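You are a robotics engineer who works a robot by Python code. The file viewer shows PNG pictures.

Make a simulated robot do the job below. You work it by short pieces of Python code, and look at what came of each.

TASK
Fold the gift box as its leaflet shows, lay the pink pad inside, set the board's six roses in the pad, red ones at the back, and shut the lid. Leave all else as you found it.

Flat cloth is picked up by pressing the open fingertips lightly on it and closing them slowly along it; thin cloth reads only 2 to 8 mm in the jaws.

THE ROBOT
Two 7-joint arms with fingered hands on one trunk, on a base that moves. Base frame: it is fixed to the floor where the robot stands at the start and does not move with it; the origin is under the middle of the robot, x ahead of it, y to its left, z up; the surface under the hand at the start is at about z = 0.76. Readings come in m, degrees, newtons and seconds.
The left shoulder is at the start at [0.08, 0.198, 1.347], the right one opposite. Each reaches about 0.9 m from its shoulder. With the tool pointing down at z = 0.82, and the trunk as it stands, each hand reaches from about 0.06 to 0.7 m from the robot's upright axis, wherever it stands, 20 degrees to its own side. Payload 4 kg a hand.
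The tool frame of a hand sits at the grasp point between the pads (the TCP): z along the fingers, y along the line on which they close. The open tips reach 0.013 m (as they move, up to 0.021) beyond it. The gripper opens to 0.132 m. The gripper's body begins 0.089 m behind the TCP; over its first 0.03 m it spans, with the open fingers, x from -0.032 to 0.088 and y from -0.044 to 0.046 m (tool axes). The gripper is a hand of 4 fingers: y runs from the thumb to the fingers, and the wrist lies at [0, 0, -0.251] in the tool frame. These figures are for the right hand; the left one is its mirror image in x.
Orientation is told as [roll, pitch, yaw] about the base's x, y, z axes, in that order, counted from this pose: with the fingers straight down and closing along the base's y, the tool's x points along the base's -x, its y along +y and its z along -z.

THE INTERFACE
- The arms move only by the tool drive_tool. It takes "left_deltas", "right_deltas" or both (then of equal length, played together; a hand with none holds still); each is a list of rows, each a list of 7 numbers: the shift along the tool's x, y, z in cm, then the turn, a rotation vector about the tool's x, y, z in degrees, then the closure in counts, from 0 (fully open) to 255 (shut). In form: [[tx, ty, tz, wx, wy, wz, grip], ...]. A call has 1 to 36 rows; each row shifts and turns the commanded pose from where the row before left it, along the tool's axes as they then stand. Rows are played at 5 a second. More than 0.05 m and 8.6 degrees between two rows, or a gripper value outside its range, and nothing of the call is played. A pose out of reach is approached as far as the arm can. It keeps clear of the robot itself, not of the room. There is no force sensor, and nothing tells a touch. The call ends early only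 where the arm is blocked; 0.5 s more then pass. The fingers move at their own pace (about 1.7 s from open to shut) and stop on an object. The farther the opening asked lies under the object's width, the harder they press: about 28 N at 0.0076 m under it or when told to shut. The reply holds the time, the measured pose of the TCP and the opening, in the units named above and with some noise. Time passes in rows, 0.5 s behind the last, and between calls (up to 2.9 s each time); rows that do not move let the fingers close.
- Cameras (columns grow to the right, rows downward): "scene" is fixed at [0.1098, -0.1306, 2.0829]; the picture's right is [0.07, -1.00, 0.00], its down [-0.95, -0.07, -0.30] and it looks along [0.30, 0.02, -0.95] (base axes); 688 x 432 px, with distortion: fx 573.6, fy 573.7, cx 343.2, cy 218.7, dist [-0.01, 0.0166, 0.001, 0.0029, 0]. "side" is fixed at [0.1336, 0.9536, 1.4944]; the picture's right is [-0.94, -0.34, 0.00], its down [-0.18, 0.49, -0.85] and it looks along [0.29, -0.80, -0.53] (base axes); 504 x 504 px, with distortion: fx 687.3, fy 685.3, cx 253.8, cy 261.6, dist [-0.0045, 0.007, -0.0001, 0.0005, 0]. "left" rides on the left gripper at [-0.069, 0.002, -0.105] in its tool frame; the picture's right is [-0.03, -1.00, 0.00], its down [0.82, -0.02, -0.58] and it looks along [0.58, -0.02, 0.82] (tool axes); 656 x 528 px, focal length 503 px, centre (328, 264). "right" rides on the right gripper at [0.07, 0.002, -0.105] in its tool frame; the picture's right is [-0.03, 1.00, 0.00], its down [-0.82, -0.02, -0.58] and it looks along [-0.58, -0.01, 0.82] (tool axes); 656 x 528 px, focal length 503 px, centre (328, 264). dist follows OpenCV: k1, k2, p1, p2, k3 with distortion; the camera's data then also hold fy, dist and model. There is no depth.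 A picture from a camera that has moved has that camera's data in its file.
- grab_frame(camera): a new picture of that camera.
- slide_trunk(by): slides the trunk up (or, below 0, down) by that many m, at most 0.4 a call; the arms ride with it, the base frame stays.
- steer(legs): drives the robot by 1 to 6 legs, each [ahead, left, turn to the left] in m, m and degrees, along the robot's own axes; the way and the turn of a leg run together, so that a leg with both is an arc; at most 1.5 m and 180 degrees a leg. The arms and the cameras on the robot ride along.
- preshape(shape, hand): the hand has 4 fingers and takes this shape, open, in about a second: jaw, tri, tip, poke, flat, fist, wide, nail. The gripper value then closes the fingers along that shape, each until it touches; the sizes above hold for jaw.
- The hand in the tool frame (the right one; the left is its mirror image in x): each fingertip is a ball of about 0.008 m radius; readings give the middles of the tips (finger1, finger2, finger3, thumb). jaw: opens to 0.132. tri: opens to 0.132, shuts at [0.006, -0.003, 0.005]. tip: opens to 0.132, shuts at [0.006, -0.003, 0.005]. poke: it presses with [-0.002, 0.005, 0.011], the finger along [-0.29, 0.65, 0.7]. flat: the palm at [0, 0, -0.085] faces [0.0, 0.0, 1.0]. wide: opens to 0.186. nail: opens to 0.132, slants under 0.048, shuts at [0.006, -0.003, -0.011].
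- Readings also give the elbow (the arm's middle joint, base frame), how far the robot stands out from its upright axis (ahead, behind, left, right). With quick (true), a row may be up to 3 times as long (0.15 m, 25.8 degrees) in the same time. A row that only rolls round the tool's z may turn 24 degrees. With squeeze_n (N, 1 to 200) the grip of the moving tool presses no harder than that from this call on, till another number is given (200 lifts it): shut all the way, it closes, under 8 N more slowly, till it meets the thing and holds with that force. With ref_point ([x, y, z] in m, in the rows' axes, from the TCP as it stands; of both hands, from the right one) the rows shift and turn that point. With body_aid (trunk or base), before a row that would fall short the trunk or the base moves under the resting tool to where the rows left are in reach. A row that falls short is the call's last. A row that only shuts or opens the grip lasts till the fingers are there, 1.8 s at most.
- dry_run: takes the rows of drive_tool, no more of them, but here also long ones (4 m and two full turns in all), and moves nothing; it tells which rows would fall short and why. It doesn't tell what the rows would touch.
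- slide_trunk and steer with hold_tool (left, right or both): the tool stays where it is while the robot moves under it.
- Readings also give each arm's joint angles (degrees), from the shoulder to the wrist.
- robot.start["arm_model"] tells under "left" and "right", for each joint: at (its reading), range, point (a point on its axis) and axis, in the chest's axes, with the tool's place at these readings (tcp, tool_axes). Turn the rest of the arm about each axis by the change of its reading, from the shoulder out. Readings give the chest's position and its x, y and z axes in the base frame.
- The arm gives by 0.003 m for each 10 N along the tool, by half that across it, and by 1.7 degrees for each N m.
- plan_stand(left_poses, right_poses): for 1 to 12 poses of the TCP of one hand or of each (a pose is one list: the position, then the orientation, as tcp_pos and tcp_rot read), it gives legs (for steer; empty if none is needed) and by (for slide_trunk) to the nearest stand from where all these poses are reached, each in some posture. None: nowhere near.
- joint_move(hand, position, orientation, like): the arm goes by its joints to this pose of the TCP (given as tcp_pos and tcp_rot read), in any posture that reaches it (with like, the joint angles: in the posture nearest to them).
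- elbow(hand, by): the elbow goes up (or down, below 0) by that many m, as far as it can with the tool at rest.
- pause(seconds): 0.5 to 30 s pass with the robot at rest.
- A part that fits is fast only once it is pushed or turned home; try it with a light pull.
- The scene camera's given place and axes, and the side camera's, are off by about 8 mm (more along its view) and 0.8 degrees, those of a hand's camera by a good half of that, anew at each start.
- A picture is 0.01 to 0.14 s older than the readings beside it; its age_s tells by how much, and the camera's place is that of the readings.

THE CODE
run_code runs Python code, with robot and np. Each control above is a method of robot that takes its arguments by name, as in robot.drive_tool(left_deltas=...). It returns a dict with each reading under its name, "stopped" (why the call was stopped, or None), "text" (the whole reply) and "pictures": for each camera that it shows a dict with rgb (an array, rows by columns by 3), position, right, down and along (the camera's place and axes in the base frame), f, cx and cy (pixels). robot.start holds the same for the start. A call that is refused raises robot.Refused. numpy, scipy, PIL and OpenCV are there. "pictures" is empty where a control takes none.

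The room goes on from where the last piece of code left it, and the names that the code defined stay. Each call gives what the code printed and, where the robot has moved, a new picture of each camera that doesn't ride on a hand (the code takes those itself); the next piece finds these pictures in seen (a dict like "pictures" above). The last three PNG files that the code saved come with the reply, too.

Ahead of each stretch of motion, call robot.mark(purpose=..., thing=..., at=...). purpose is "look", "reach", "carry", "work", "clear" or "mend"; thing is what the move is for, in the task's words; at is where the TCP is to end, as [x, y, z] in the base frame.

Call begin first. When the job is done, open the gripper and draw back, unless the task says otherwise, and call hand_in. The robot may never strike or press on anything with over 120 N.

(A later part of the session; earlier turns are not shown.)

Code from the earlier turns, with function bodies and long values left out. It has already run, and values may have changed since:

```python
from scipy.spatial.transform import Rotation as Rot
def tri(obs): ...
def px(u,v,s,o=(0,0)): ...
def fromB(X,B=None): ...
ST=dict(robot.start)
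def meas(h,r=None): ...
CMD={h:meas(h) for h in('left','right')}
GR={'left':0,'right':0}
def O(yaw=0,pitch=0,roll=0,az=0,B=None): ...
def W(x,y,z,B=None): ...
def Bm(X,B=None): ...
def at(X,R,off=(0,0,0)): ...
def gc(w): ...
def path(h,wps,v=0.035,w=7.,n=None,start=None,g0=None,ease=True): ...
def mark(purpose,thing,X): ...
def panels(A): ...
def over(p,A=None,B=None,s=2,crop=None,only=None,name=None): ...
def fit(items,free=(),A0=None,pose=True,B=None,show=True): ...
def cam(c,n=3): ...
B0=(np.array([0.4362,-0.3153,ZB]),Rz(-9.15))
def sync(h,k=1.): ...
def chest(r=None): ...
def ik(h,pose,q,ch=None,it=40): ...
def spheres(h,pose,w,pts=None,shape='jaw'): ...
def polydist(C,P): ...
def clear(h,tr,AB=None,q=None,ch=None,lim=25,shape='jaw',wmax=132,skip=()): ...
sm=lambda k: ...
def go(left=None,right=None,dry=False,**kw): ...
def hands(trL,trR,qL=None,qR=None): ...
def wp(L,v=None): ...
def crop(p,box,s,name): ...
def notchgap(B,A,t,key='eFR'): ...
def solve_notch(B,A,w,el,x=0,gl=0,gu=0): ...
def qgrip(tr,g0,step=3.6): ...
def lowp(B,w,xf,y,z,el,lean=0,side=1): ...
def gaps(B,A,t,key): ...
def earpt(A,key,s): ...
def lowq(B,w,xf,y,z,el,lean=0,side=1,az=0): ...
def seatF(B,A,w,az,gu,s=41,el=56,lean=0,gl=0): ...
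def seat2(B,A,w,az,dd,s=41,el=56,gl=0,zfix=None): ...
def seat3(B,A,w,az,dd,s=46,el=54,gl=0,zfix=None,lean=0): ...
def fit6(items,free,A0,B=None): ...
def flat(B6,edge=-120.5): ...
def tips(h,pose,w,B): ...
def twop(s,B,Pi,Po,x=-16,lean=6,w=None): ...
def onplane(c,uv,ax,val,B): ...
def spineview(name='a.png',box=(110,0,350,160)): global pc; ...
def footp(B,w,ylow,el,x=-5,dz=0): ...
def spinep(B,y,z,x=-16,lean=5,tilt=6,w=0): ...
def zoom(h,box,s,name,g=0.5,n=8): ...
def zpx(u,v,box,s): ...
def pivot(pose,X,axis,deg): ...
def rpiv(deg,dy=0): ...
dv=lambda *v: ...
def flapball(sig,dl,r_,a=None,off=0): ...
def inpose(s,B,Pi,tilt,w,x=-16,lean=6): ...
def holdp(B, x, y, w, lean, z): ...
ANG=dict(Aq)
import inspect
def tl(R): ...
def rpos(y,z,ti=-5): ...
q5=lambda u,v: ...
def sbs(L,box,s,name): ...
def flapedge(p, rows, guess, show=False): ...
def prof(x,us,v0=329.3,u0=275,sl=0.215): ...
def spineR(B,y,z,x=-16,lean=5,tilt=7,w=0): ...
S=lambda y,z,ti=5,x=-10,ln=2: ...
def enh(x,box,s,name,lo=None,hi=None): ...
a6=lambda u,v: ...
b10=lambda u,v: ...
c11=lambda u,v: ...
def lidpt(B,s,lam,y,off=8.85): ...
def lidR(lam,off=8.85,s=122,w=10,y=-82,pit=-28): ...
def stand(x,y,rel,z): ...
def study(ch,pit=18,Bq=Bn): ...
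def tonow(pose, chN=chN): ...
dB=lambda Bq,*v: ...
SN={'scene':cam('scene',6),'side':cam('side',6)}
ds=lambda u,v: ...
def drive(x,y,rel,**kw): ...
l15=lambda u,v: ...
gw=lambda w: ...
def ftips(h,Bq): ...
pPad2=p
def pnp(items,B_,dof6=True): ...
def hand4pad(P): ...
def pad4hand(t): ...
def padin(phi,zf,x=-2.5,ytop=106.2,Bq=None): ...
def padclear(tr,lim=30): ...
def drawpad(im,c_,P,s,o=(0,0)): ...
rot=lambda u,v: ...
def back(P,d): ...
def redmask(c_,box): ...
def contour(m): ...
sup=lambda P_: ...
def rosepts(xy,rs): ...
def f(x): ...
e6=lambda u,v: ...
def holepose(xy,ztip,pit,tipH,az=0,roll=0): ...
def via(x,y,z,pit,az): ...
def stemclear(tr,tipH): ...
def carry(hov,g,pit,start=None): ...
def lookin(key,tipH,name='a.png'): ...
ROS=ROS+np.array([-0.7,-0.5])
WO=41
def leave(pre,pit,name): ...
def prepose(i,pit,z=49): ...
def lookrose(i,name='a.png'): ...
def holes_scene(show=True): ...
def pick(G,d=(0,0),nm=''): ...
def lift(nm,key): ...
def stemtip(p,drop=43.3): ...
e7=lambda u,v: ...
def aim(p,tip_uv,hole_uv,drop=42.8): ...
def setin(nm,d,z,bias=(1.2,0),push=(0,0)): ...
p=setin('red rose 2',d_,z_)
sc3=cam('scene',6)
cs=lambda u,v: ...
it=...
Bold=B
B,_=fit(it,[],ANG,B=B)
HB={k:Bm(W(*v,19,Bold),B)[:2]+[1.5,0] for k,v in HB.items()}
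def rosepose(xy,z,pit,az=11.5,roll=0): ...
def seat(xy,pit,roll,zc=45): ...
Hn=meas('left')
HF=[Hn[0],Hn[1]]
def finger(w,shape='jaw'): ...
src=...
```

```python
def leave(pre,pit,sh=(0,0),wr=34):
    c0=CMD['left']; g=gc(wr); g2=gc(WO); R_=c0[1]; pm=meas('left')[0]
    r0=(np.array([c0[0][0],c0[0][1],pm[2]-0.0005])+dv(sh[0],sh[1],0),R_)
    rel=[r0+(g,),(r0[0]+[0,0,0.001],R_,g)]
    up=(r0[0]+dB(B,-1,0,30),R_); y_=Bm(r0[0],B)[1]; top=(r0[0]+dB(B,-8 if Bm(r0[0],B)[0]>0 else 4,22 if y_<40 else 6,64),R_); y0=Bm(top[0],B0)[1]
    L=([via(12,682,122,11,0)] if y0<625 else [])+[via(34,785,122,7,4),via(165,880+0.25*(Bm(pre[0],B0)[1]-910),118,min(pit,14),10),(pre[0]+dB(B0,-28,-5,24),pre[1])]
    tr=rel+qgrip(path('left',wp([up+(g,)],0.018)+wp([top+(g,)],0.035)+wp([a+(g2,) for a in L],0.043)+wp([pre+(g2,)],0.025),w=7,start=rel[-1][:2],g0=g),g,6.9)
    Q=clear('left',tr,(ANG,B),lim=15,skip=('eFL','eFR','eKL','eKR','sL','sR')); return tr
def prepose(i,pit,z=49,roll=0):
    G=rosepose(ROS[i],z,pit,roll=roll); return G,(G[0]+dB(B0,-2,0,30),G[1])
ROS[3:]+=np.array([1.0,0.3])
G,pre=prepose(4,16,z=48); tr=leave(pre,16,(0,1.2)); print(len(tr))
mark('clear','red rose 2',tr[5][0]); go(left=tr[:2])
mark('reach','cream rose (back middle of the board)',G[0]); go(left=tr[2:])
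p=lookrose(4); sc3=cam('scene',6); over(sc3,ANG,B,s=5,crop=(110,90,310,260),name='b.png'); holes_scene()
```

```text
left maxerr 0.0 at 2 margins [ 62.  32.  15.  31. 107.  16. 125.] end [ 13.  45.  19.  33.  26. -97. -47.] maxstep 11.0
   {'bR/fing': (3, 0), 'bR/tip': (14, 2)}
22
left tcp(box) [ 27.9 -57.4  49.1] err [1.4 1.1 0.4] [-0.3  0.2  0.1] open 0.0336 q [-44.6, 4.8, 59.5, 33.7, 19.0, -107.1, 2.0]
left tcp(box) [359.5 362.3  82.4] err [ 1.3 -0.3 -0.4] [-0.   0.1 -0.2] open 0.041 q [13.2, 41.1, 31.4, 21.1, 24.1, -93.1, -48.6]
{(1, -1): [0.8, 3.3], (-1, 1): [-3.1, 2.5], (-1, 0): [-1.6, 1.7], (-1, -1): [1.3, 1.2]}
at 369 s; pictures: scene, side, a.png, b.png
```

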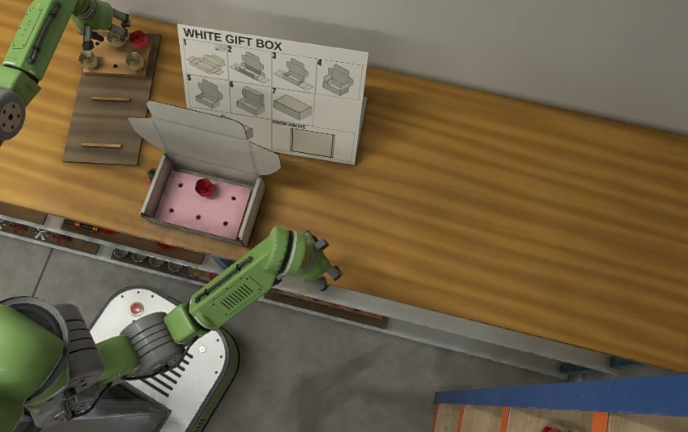

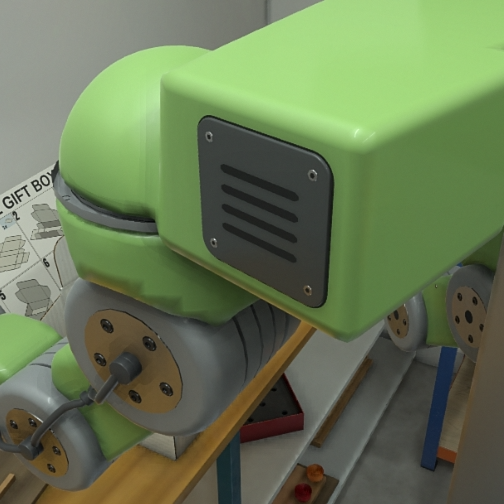

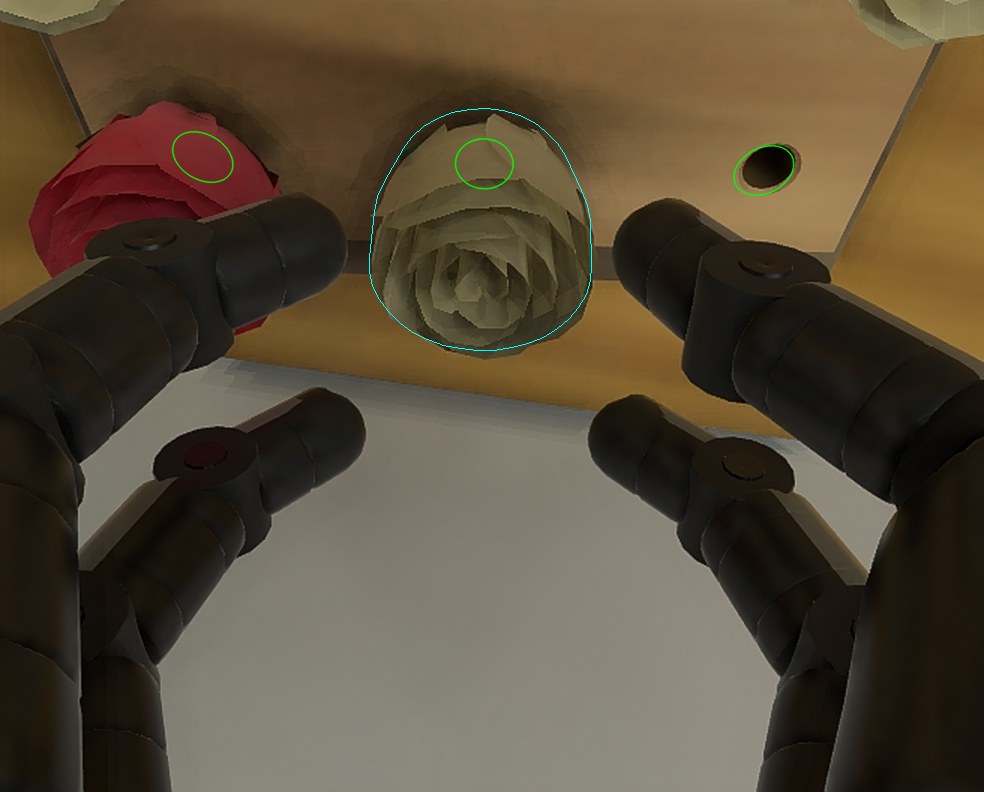

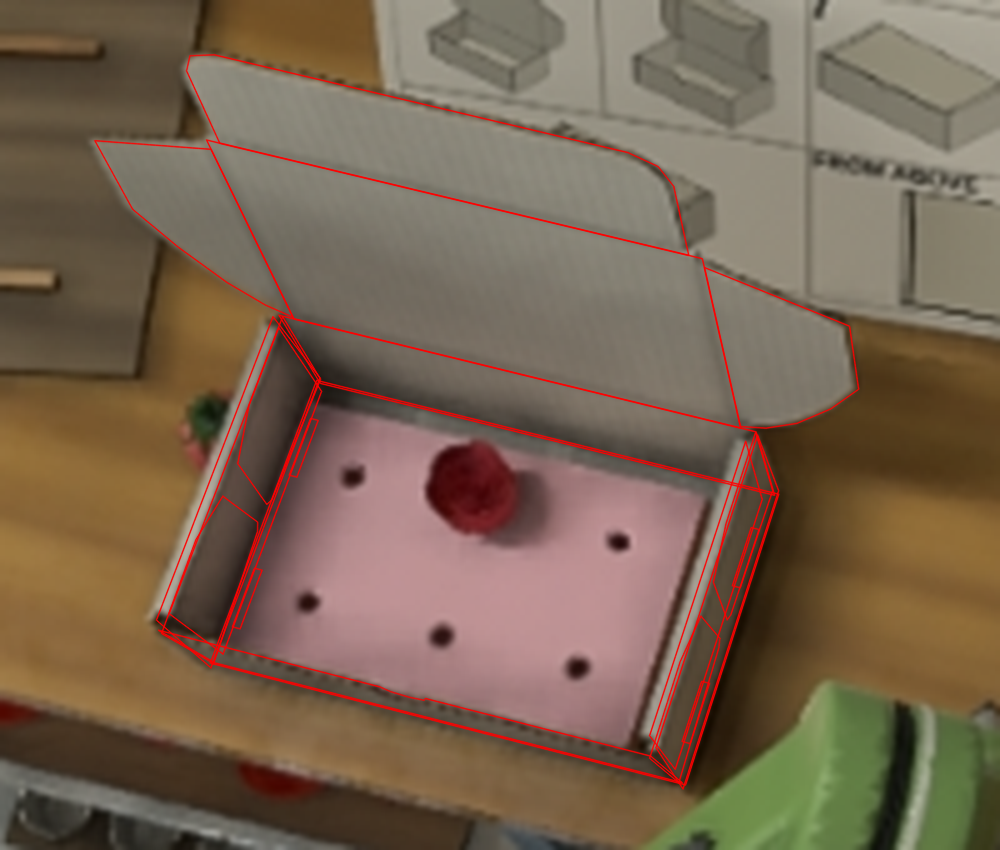

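```python
hs=holes_scene()
for k in hs: HB[k]=hs[k]+np.array([0.3,-1.2])
HB[(1,1)]=HB[(-1,1)]+HB[(1,-1)]-HB[(-1,-1)]; HB[(1,0)]=(HB[(1,1)]+HB[(1,-1)])/2; print(HB)
Hg=pick(G,(0.8,0.5)); p=lift('cream rose 1',(-1,0)); tipH=stemtip(p)
```

```text
{(1, -1): [0.8, 3.3], (-1, 1): [-3.1, 2.5], (-1, 0): [-1.6, 1.7], (-1, -1): [1.3, 1.2]}
{(1, 1): array([26.14249762, 77.66646069]), (1, 0): array([26.84674311,  9.60116265]), (1, -1): array([ 27.5509886, -58.4641354]), (-1, 1): array([-39.33722227,  77.07180139]), (-1, 0): array([-39.22533036,   8.79703304]), (-1, -1): array([-37.92873129, -59.0587947 ])}
left tcp(box) [363.4 364.9  57.4] err [2.4 1.9 4.6] [-0.2 -0.3 -0. ] open 0.0408 q [13.4, 43.7, 25.5, 20.1, 22.1, -87.4, -50.8]
left tcp(box) [360.3 362.8  55.5] err [-0.6 -0.3  2.7] [-0.2 -0.4 -0. ] open 0.0296 q [13.3, 43.5, 25.5, 20.2, 22.0, -87.3, -50.8]
[[-0.018, 0.0202, 0.005], [0.0183, 0.0183, 0.0045], [0.0184, -0.0226, 0.0046], [-0.0193, -0.0221, 0.0046]]
left tcp(box) [360.3 364.5  97.4] err [-0.6  1.5  0.6] [-0.1  0.2 -0.2] open 0.0302 q [13.4, 41.4, 33.2, 20.5, 25.1, -95.1, -48.0]
stem px 330.8 119 rel cage [ -2.5   2.4 -43.3]
at 373 s; pictures: scene, side, a.png, b.png
```

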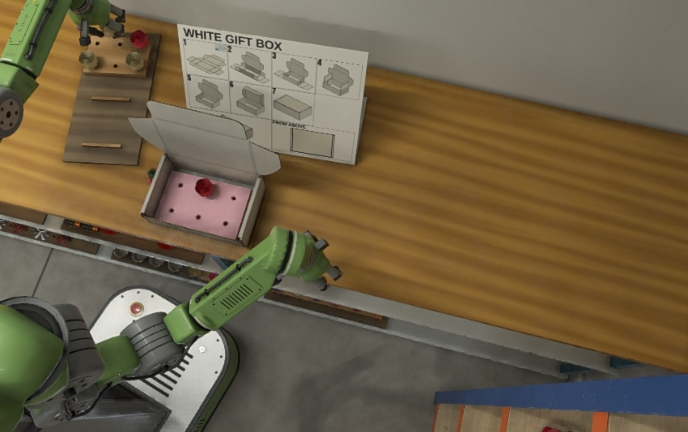

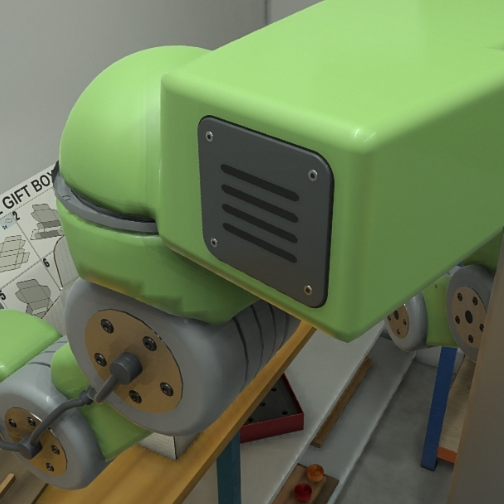

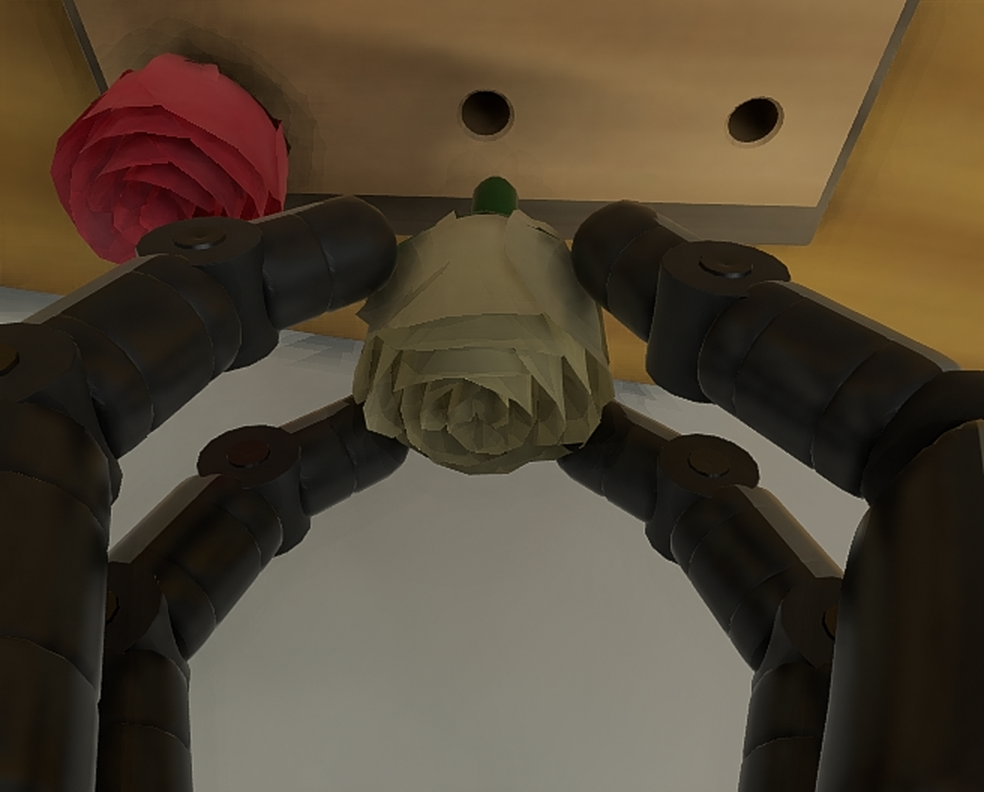

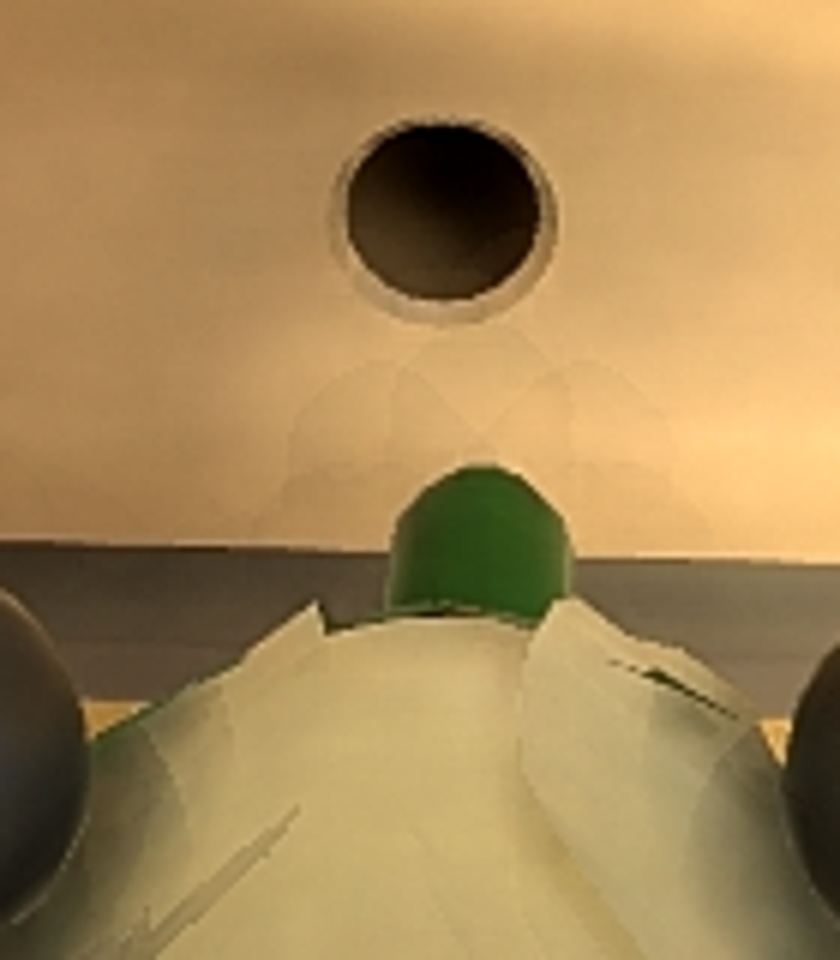

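```python
def carry(hov,g,pit,start=None):
    hb=Bm(hov[0],B); top=(hov[0]+dB(B,-6 if hb[0]>0 else 5,22 if hb[1]<40 else 4,48 if hb[1]<40 else 62),hov[1])
    y0=Bm(top[0],B0)[1]; L=[via(165,874,128,min(pit,14),10),via(34,783,138,7,4)]
    if y0<625: L+=[via(5,680,138,11,0)]
    return path('left',wp([a+(g,) for a in L],0.042)+wp([top+(g,)],0.038)+wp([hov+(g,)],0.024),w=7,start=start)
key=(-1,0); g=GR['left']; sync('left')
hov=holepose(HB[key],19+10,16,tipH,roll=1.5); tr=carry(hov,g,16)
clear('left',tr,(ANG,B),lim=20,wmax=25/(1-g/255)); stemclear(tr,tipH); print([Bm(t[0],B0).round(0).tolist() for t in tr[6:11]])
k=int(np.argmin([np.linalg.norm(Bm(t[0],B0)[:2]-[35,785]) for t in tr]))+1
go(left=tr[:k]); pF=cam('left',8); crop(pF,(0,0,656,528),1.5,'a.png'); scF=cam('scene',12); crop(scF,(135,155,175,195),20,'b.png')
```

```text
left maxerr 0.0 at 13 margins [ 59.  31.  10.  21. 104.  11. 126.] end [ -48.  -11.   61.   61.   33. -132.   16.] maxstep 12.0
   {'F/fing': (16, 17), 'F/tip': (17, 17)}
  stem {'F': 39, 'K': 80, 'lid': 81, 'sL': 21, 'bL': 22, 'dL': 77, 'bR': 123}
[[118.0, 853.0, 137.0], [81.0, 829.0, 140.0], [49.0, 802.0, 142.0], [28.0, 774.0, 143.0], [17.0, 734.0, 143.0]]
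left tcp(box) [ 28.3 208.9 145.4] err [-0.3 -1.1  2.4] [-0.1 -0.1 -0.2] open 0.0303 q [-13.6, -39.0, 90.6, 66.6, 54.6, -146.1, -0.9]
at 376 s; pictures: scene, side, a.png, b.png
```

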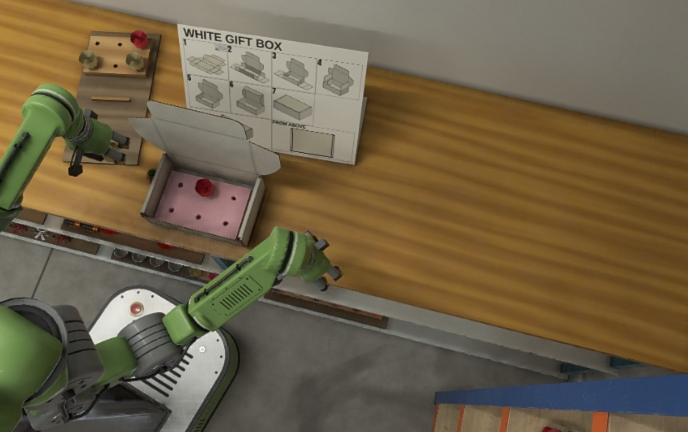

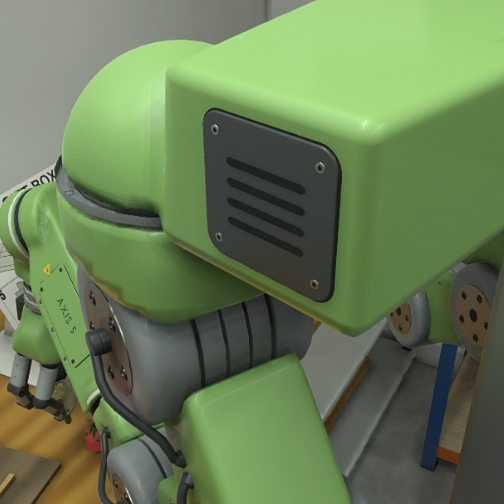

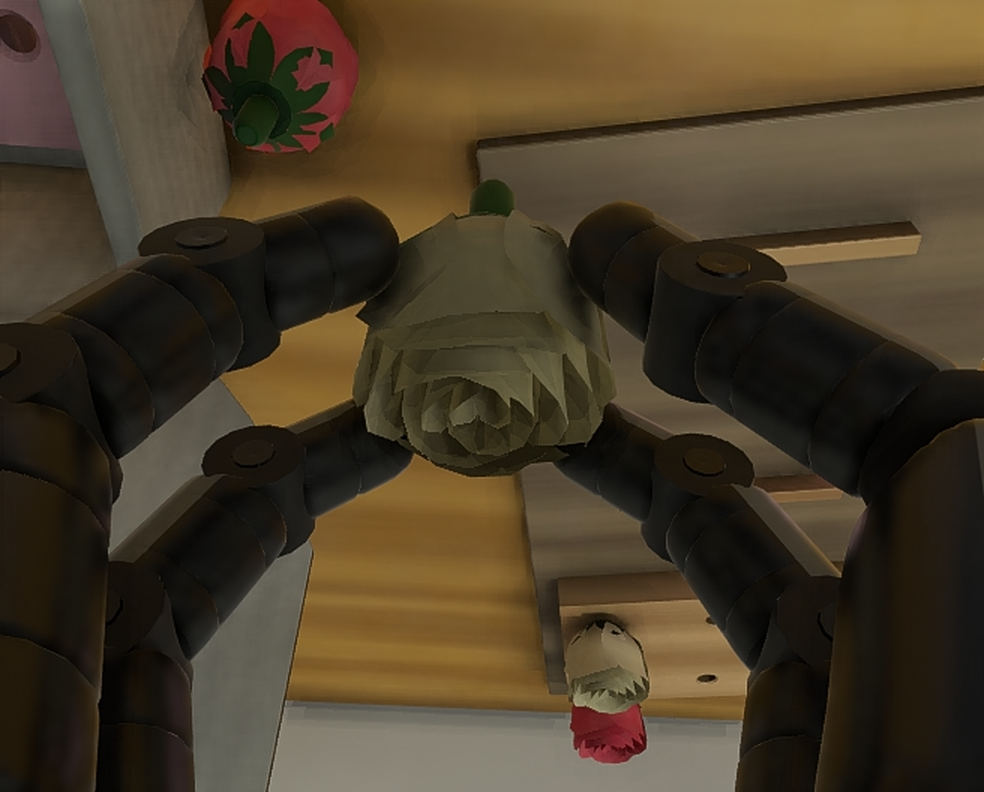

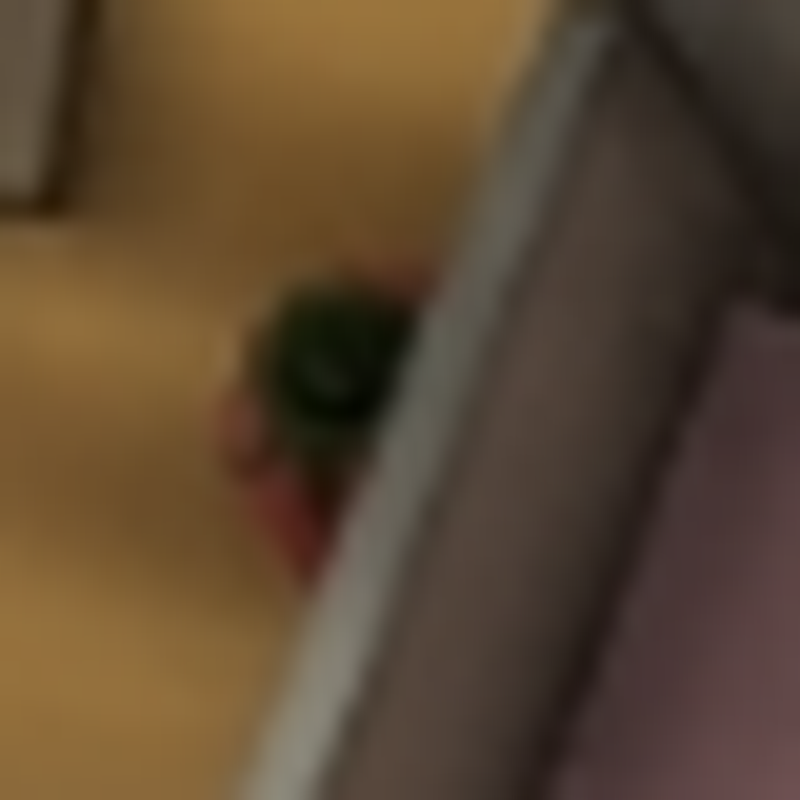

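```python
key=(-1,-1); sync('left')
hov=holepose(HB[key],19+10,16,tipH,roll=-3.5); top=(hov[0]+dB(B,5,22,48),hov[1])
tr=path('left',wp([via(5,680,140,11,0)+(g,)],0.042)+wp([top+(g,)],0.04)+wp([hov+(g,)],0.024),w=7)
clear('left',tr,(ANG,B),lim=20,wmax=25/(1-g/255)); stemclear(tr,tipH); print(len(tr),hands(tr,[CMD['right']+(GR['right'],)]))
def seatclear(S_):
    o=[]
    for w_ in (25,41):
        C,r_,N=spheres('left',S_,w_); o.append({k:round(((polydist(C,fromB(P_/1000,B))-r_)*1000).min()-0.85) for k,P_ in panels(ANG).items() if k in('bL','bR','F','K','lid') and ((polydist(C,fromB(P_/1000,B))-r_)*1000).min()<14})
    print(o)
seatclear((hov[0]+dv(0,0,-28),hov[1]))
mark('carry','cream rose 1',hov[0]+dv(0,0,-28)); go(left=tr); p=lookin(key,tipH); enh(p,(250,30,390,170),7,'b.png')
```

```text
left maxerr 0.0 at 3 margins [ 57.  32.  11.  54. 105.  12. 154.] end [ -50.   -1.   55.   56.   30. -123.   15.] maxstep 7.0
   {'bR/fing': (16, 9), 'F/fing': (17, 9), 'F/tip': (18, 9), 'bR/tip': (18, 9), 'eFR/fing': (19, 9), 'sR/fing': (20, 9)}
  stem {'F': 40, 'K': 81, 'lid': 82, 'sL': 24, 'bL': 24, 'dL': 76, 'bR': 55}
10 (77, 9, 'wrist', 'fore')
[{'F': 7, 'bR': 7}, {'F': 8, 'bR': 2}]
left tcp(box) [-37.  -59.3  77.3] err [ 0.4 -0.3  0.1] [-0.2 -0.1  0.1] open 0.0295 q [-50.2, -5.5, 66.2, 44.9, 25.9, -116.8, 12.5]
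tip [-37.4 -59.5  29.1] hole [-37.92873129 -59.0587947 ]
at 379 s; pictures: scene, side, a.png, b.png
```

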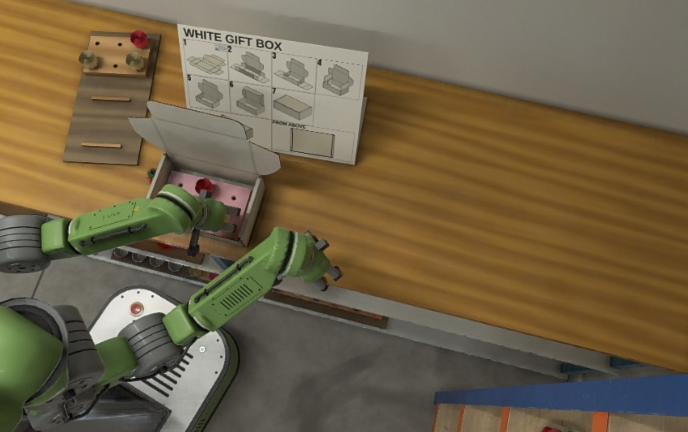

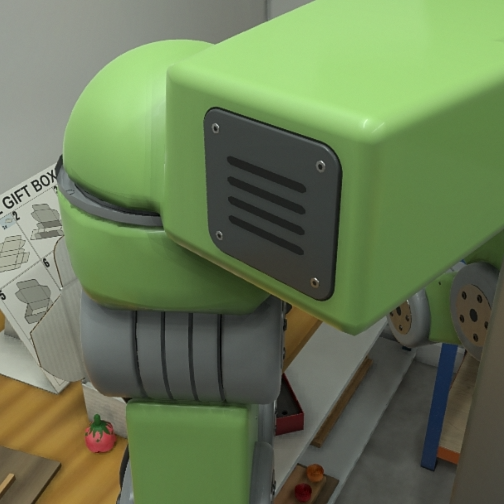

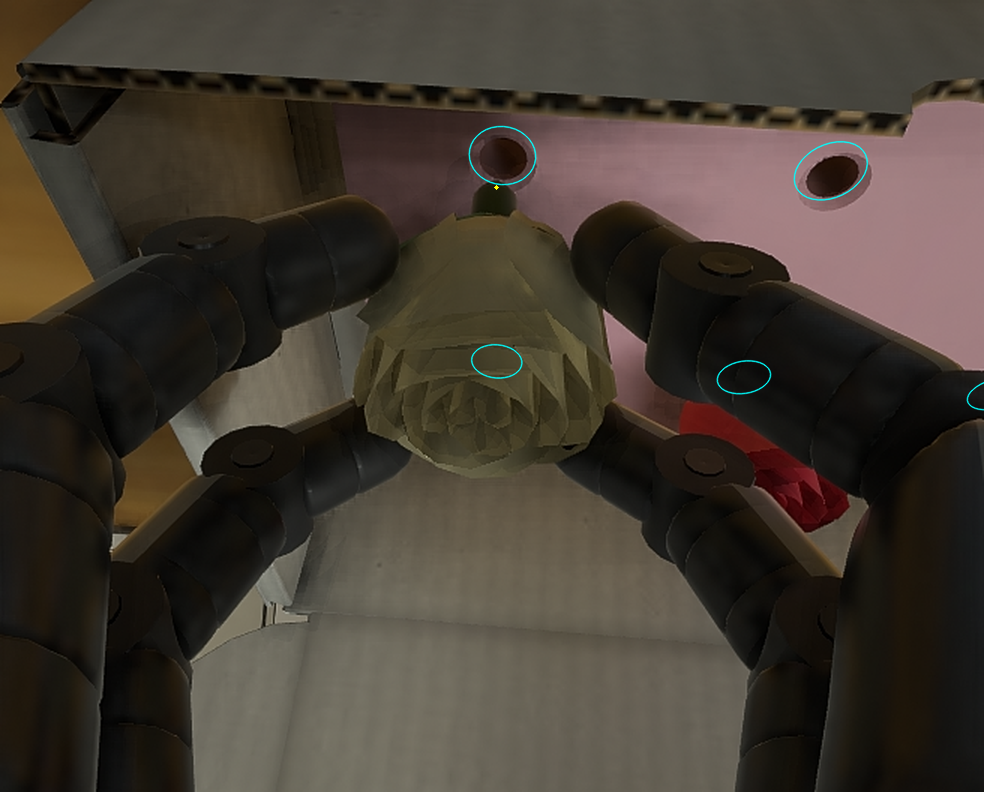

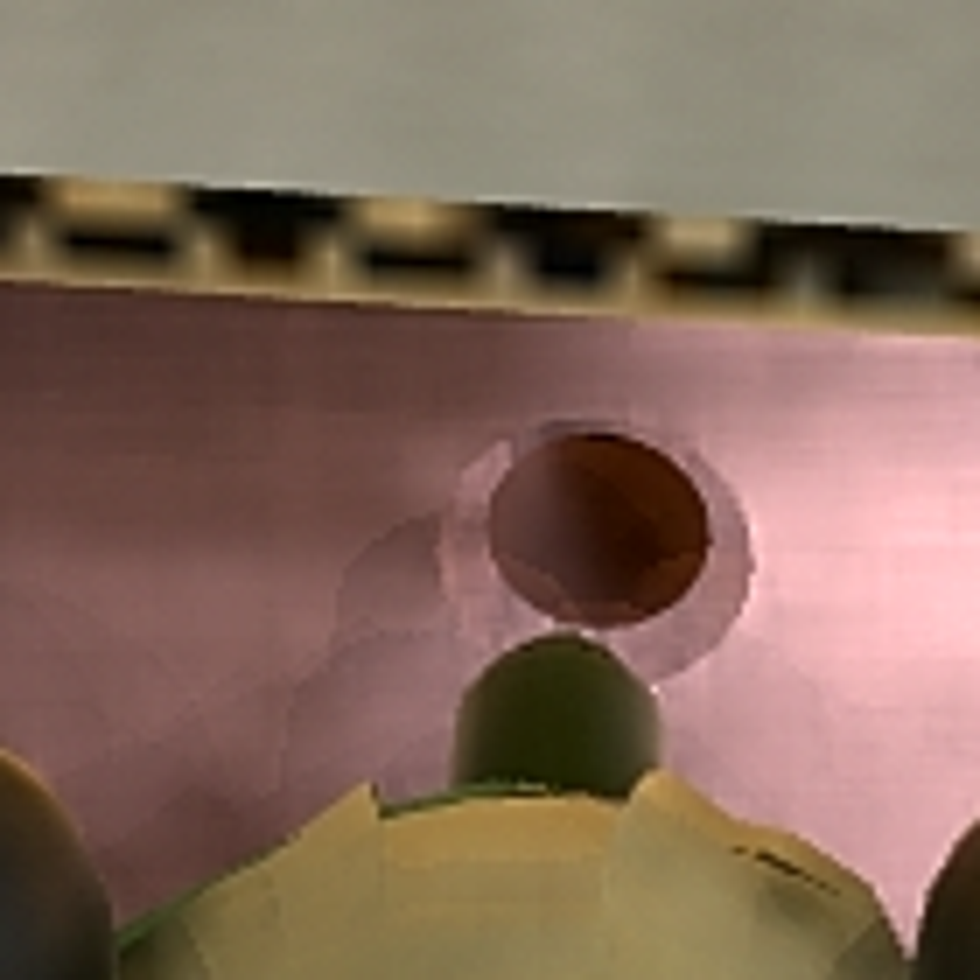

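```python
d_,z_=aim(p,(562,633),(598,530),drop=43.3); p=setin('cream rose 1',d_,z_,bias=(0.3,0.3))
sc3=cam('scene',6); over(sc3,ANG,B,s=5,crop=(110,90,310,260),name='b.png')
sdF=cam('side',12); crop(sdF,(75,400,130,460),14,'c.png')
```

```text
tip [-36.9 -60.   29.2] hole [-36.1 -59.   17. ]
left tcp(box) [-35.8 -57.6  48.4] err [-0.9 -0.   2.3] [-0.3 -0.2  0. ] open 0.0306 q [-49.8, -5.3, 62.5, 44.8, 23.3, -111.5, 10.1]
[[-0.0183, 0.0195, 0.0038], [0.0182, 0.0186, 0.0044], [0.0179, -0.0197, 0.0038], [-0.0176, -0.0212, 0.0033]] cage z [-34.4 -57.9  43.6]
at 381 s; pictures: scene, side, a.png, b.png, c.png
```

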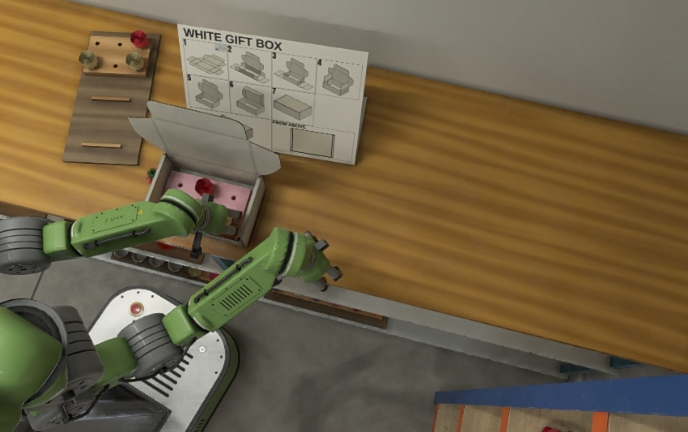

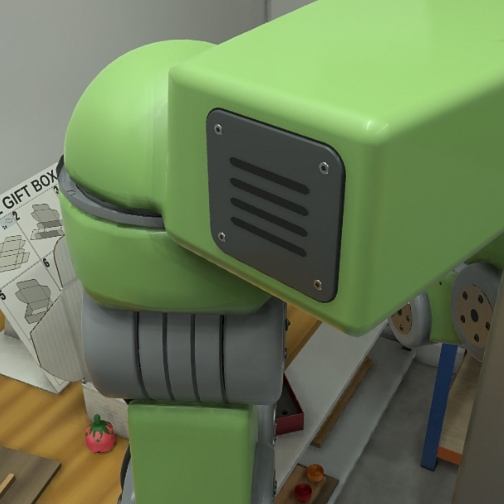

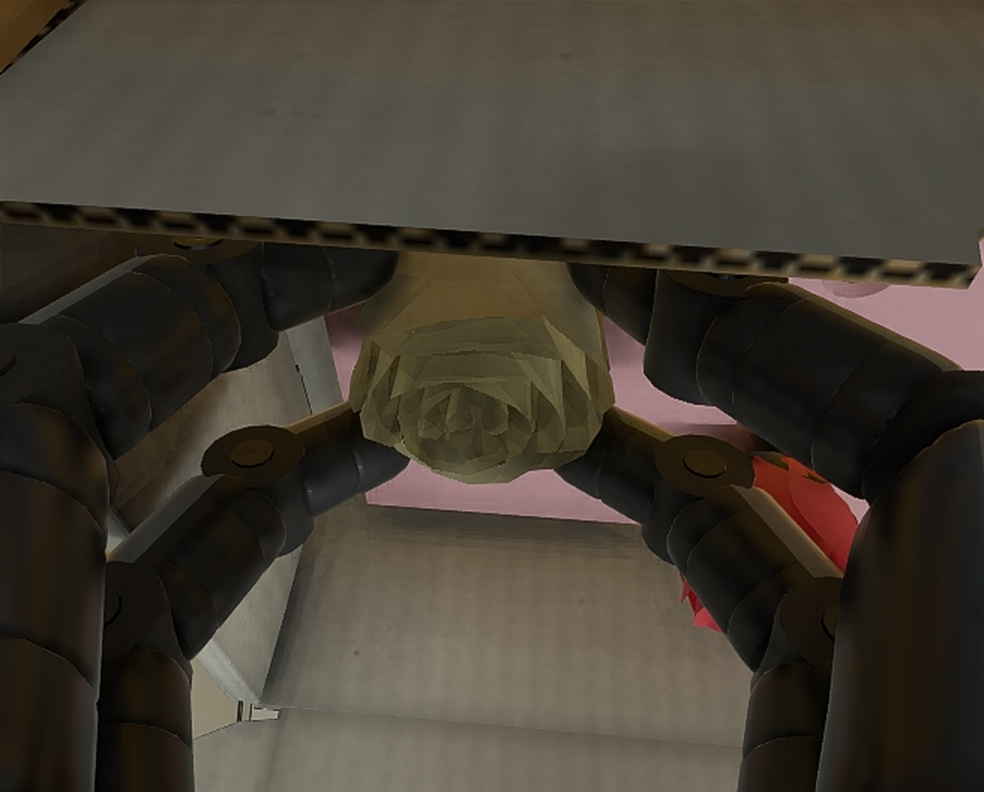

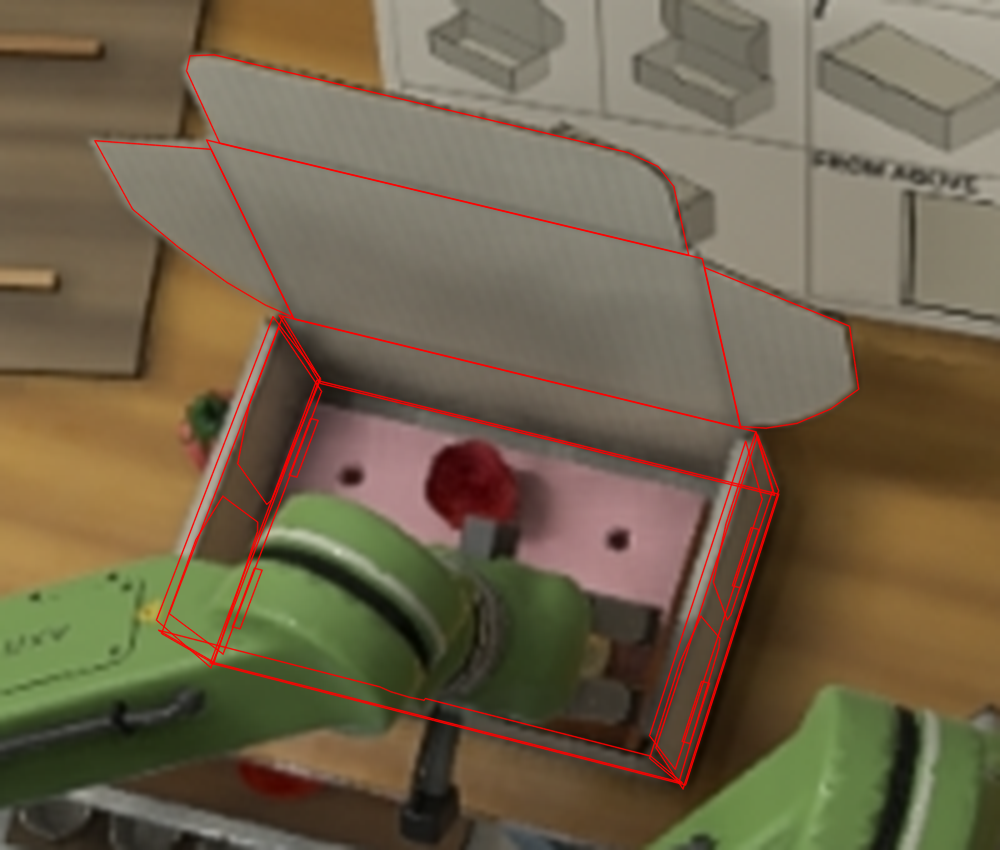

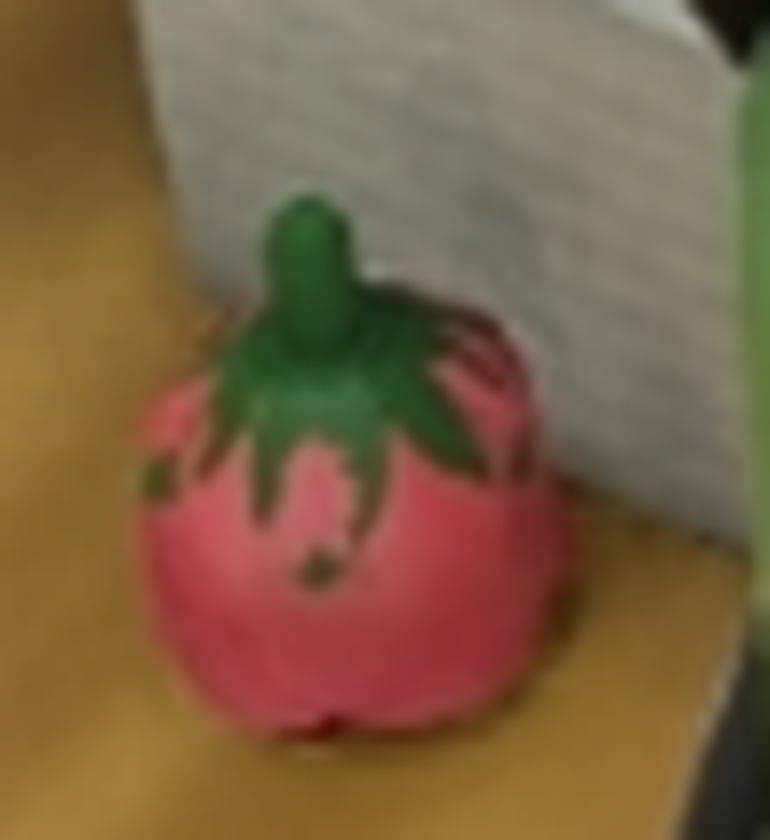

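```python
s14=lambda u,v:px(u,v,14,(75,400))
Xt,res=tri([(sdF,s14(308,212)),(pF,l15(248,135))]); print('tip',Bm(Xt,B0),Bm(Xt,B),res)
Xb,res=tri([(sdF,s14(322,345)),(pF,l15(262,108))]); print('base',Bm(Xb,B0),res)
print('scene',onplane(scF,px(335,372,20,(135,155)),2,56,B0).round(1))
crop(pF,(125,0,255,115),8,'a.png')
def Lpick(T,al=0): return at(T-[0,0,0.007],O(yaw=180,pitch=-al,az=-90,B=B),(18,0,5))
T0=Xt.copy(); LP=Lpick(T0); print(tips('left',LP,20,B))
qL0=ik('left',LP,[-28,-20,70,55,35,-125,-85],it=80)[0]; print(qL0.round(0))
ch=chest(); qR0=np.array(ST['right_joint angles'])
RI=at(W(27.5,-58.5,46,B),O(yaw=0,pitch=-13,roll=-3,B=B),(0,0,5)); qRI=ik('right',RI,qR0,it=80)[0]; print('R insert',qRI.round(0),qR0)
def handover(pos,azm,el,rl,rr_):
    # M turns the upside-down rose (top along -z) so that its top points along u
    u=B0[1]@np.array([np.cos(np.radians(el))*np.cos(np.radians(azm)),np.cos(np.radians(el))*np.sin(np.radians(azm)),np.sin(np.radians(el))])
    ax=np.cross([0,0,-1],u); M=Rot.from_rotvec(np.radians(rl)*u).as_matrix()@Rot.from_rotvec(ax/np.linalg.norm(ax)*np.arccos(-u[2])).as_matrix()
    T=W(*pos,B0); L=(T+M@(LP[0]-T0),M@LP[1])
    ax=np.cross([0,0,1],u); M2=Rot.from_rotvec(np.radians(rr_)*u).as_matrix()@Rot.from_rotvec(ax/np.linalg.norm(ax)*np.arccos(u[2])).as_matrix()
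    return L,at(T+0.0435*u,M2@RI[1],(0,0,5)),u
out=[]
for pos in [(-20,720,200),(20,700,230),(-40,680,180),(-60,720,160)]:
  for azm in (-90,-105,-120):
    for el in (-15,0,15):
      for rl in (0,30,-30):
        L,R_,u=handover(pos,azm,el,rl,0); q1,e1,_=ik('left',L,qL0,it=50)
        if e1>0.5: continue
        q2,e2,_=ik('right',R_,qRI,it=50)
        if e2<0.5: out.append((np.abs(q1-qL0).max()+np.abs(q2-qRI).max(),pos,azm,el,rl,q1.round(0),q2.round(0)))
for o in sorted(out,key=lambda a:a[0])[:8]: print(o)
print(len(out))
```

```text
tip [ 32.7 712.4  54.5] [ 33.2 148.9  54.5] [array([-0.4, -0. ]), array([-1. , -1.4])]
base [ 34.2 711.4  34.6] [array([-0.1,  0. ]), array([-0.1, -0.2])]
scene [ 26.2 703.8  56. ]
[[15.0, 149.0, 48.0], [15.0, 185.0, 48.0], [51.0, 149.0, 48.0], [51.0, 185.0, 48.0]]
[ -16.  -24.   74.   55.   50. -134.  -99.]
R insert [ -10.  -24.   66.   66.   37. -117.  -56.] [  28.6  -26.5   71.1   67.9   42.2 -120.7  -52.2]
(np.float64(170.50697583499007), (20, 700, 230), -90, 0, -30, array([  18.,  -45.,   78.,   56.,  128., -114., -112.]), array([   6.,  -25.,   79.,   38.,  129., -122.,  -46.]))
(np.float64(170.61024575556775), (20, 700, 230), -90, 0, 0, array([  18.,  -38.,   69.,   63.,  128., -114., -139.]), array([   6.,  -25.,   79.,   38.,  129., -122.,  -46.]))
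(np.float64(170.85998485412745), (20, 700, 230), -90, 0, 30, array([  18.,  -27.,   49.,   77.,  128., -114., -163.]), array([   6.,  -25.,   79.,   38.,  129., -122.,  -46.]))
(np.float64(171.29976314833078), (20, 700, 230), -90, -15, -30, array([  18.,  -46.,   80.,   67.,  115., -117., -100.]), array([   5.,  -20.,   70.,   30.,  143., -123.,  -52.]))
(np.float64(171.61819786984722), (20, 700, 230), -90, -15, 0, array([  18.,  -42.,   77.,   68.,  115., -118., -129.]), array([   5.,  -20.,   70.,   30.,  143., -123.,  -52.]))
(np.float64(171.7190684848734), (-40, 680, 180), -90, -15, -30, array([  14.,  -52.,   66.,   82.,  110., -110., -108.]), array([  12.,  -28.,   71.,   30.,  148., -136.,  -51.]))
(np.float64(171.75469033298808), (20, 700, 230), -90, 15, 30, array([  16.,  -13.,   21.,   86.,  140., -109., -171.]), array([   4.,  -26.,   80.,   52.,  118., -125.,  -37.]))
(np.float64(171.77504759446504), (-40, 680, 180), -90, -15, 0, array([  14.,  -51.,   68.,   79.,  110., -110., -139.]), array([  12.,  -28.,   71.,   30.,  148., -136.,  -51.]))
88
at 381 s; pictures: a.png
```

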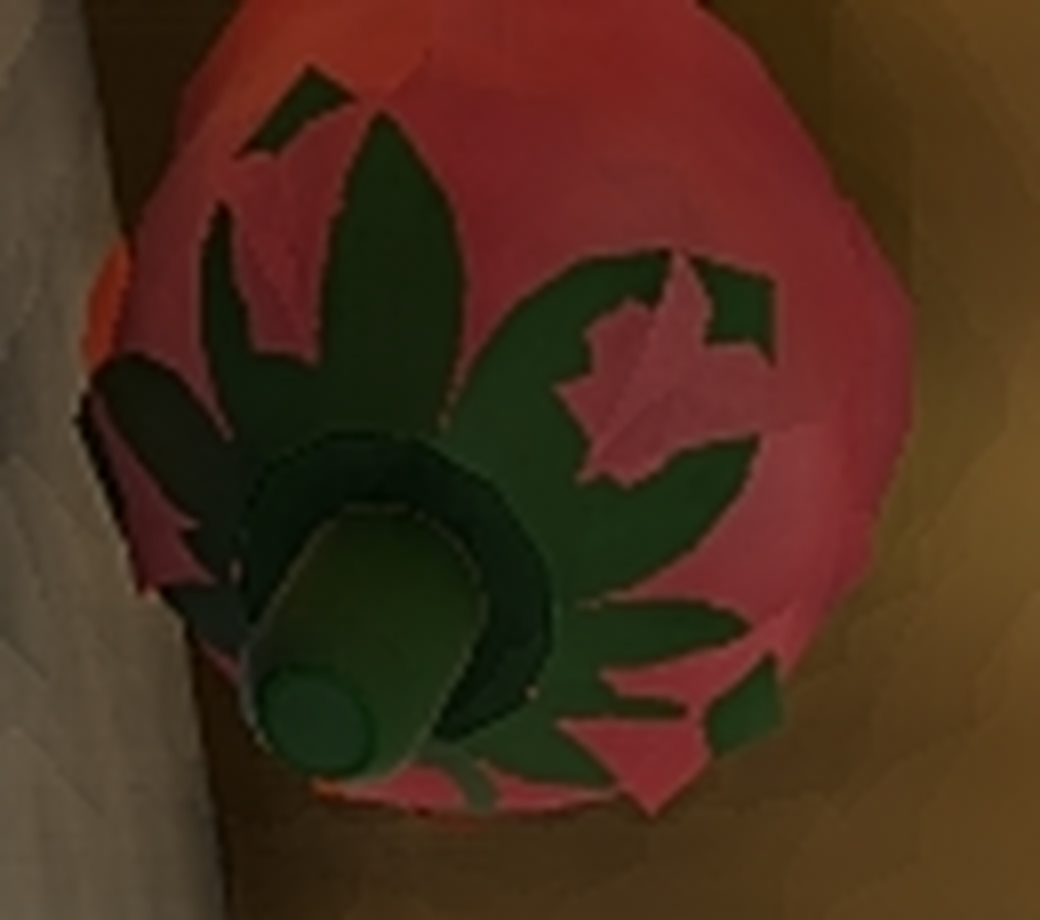

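```python
f8=lambda u,v:px(u,v,8,(125,0))
Xt,res=tri([(sdF,s14(305,215)),(pF,f8(315,718))]); print('tip',Bm(Xt,B0),res)
Xb,res=tri([(sdF,s14(316,335)),(pF,f8(395,588))]); print('base',Bm(Xb,B0),res)
T0=Xt.copy(); LP=Lpick(T0); out=[]
for pos in [(0,640,170),(0,660,200),(0,620,200),(10,640,240),(0,600,170),(-10,660,150)]:
  for azm in (-90,-97,-105):
    for el in (-10,0,10):
      for rl in (0,-20):
        L,R_,u=handover(pos,azm,el,rl,0); q1,e1,_=ik('left',L,qL0,it=50); q2,e2,_=ik('right',R_,qRI,it=50)
        if max(e1,e2)<0.5: out.append((-min(q1[1],q2[1]),pos,azm,el,rl,q1.round(0),q2.round(0)))
for o in sorted(out,key=lambda a:a[0])[:10]: print(o)
```

```text
tip [ 33.4 711.7  53.1] [array([-0.2, -0. ]), array([-0.5, -0.6])]
base [ 34.2 711.7  36.2] [array([ 0.1, -0. ]), array([0.2, 0.3])]
(np.float64(22.37604942857363), (0, 600, 170), -90, 10, 0, array([  -1.,  -22.,   37.,   69.,  129.,  -89., -164.]), array([  19.,  -18.,   80.,   25.,  131., -142.,  -45.]))
(np.float64(25.179767975095608), (0, 600, 170), -105, -10, 0, array([   1.,  -25.,   65.,   50.,  116., -111., -129.]), array([  23.,  -25.,   61.,   41.,  143., -127.,  -69.]))
(np.float64(26.348353976758016), (0, 600, 170), -97, 10, 0, array([  -0.,  -22.,   50.,   51.,  133., -101., -154.]), array([  21.,  -26.,   78.,   39.,  128., -134.,  -53.]))
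(np.float64(26.348353976758016), (0, 600, 170), -97, 10, -20, array([  -0.,  -26.,   57.,   46.,  133., -101., -136.]), array([  21.,  -26.,   78.,   39.,  128., -134.,  -53.]))
(np.float64(27.133133388704987), (0, 600, 170), -97, 0, 0, array([   1.,  -27.,   56.,   57.,  121.,  -99., -147.]), array([  22.,  -22.,   71.,   33.,  137., -136.,  -55.]))
(np.float64(27.566901538189214), (0, 640, 170), -90, 10, 0, array([   6.,  -28.,   45.,   64.,  132.,  -99., -160.]), array([  15.,  -24.,   79.,   34.,  127., -134.,  -47.]))
(np.float64(28.263000471046123), (-10, 660, 150), -90, 10, 0, array([   9.,  -28.,   44.,   62.,  134., -105., -160.]), array([  13.,  -27.,   77.,   39.,  124., -131.,  -50.]))
(np.float64(28.63241044584765), (0, 600, 170), -105, -10, -20, array([   1.,  -29.,   72.,   45.,  116., -110., -111.]), array([  23.,  -25.,   61.,   41.,  143., -127.,  -69.]))
(np.float64(30.012712838835576), (0, 620, 200), -90, 10, 0, array([   2.,  -30.,   49.,   67.,  129.,  -93., -159.]), array([  17.,  -22.,   80.,   36.,  133., -141.,  -38.]))
(np.float64(30.02499358544493), (0, 640, 170), -105, -10, 0, array([   7.,  -28.,   69.,   48.,  120., -119., -127.]), array([  18.,  -30.,   60.,   48.,  139., -118.,  -74.]))
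at 381 s; pictures: none, as the robot has not moved
```

```python
WO=42
def release(nm,h='left',sh=(-0.5,0.5)):
    c0=CMD[h]; g=gc(WO); R_=c0[1]; pm=meas(h)[0]; r0=np.array([c0[0][0],c0[0][1],pm[2]-0.0005])+dv(sh[0],sh[1],0)
    mark('clear',nm,r0+[0,0,0.036])
    go(**{h:[(r0,R_,g),(r0+[0,0,.0005],R_,g),(r0+[0,0,.001],R_,g)]+[(r0+[0,0,z/1000],R_,g) for z in(6,15,26,36)]})
    p=cam(h,3); crop(p,(0,0,656,528),1.5,'a.png'); return p
p=release('cream rose 1'); sc3=cam('scene',4); over(sc3,ANG,B,s=5,crop=(110,90,310,260),name='b.png')
```

```text
left tcp(box) [-35.2 -55.8  81.9] err [ 0.2  1.3 -2. ] [-0.2 -0.1  0.1] open 0.042 q [-49.7, -6.3, 67.6, 45.0, 26.5, -117.7, 12.4]
at 383 s; pictures: scene, side, a.png, b.png
```

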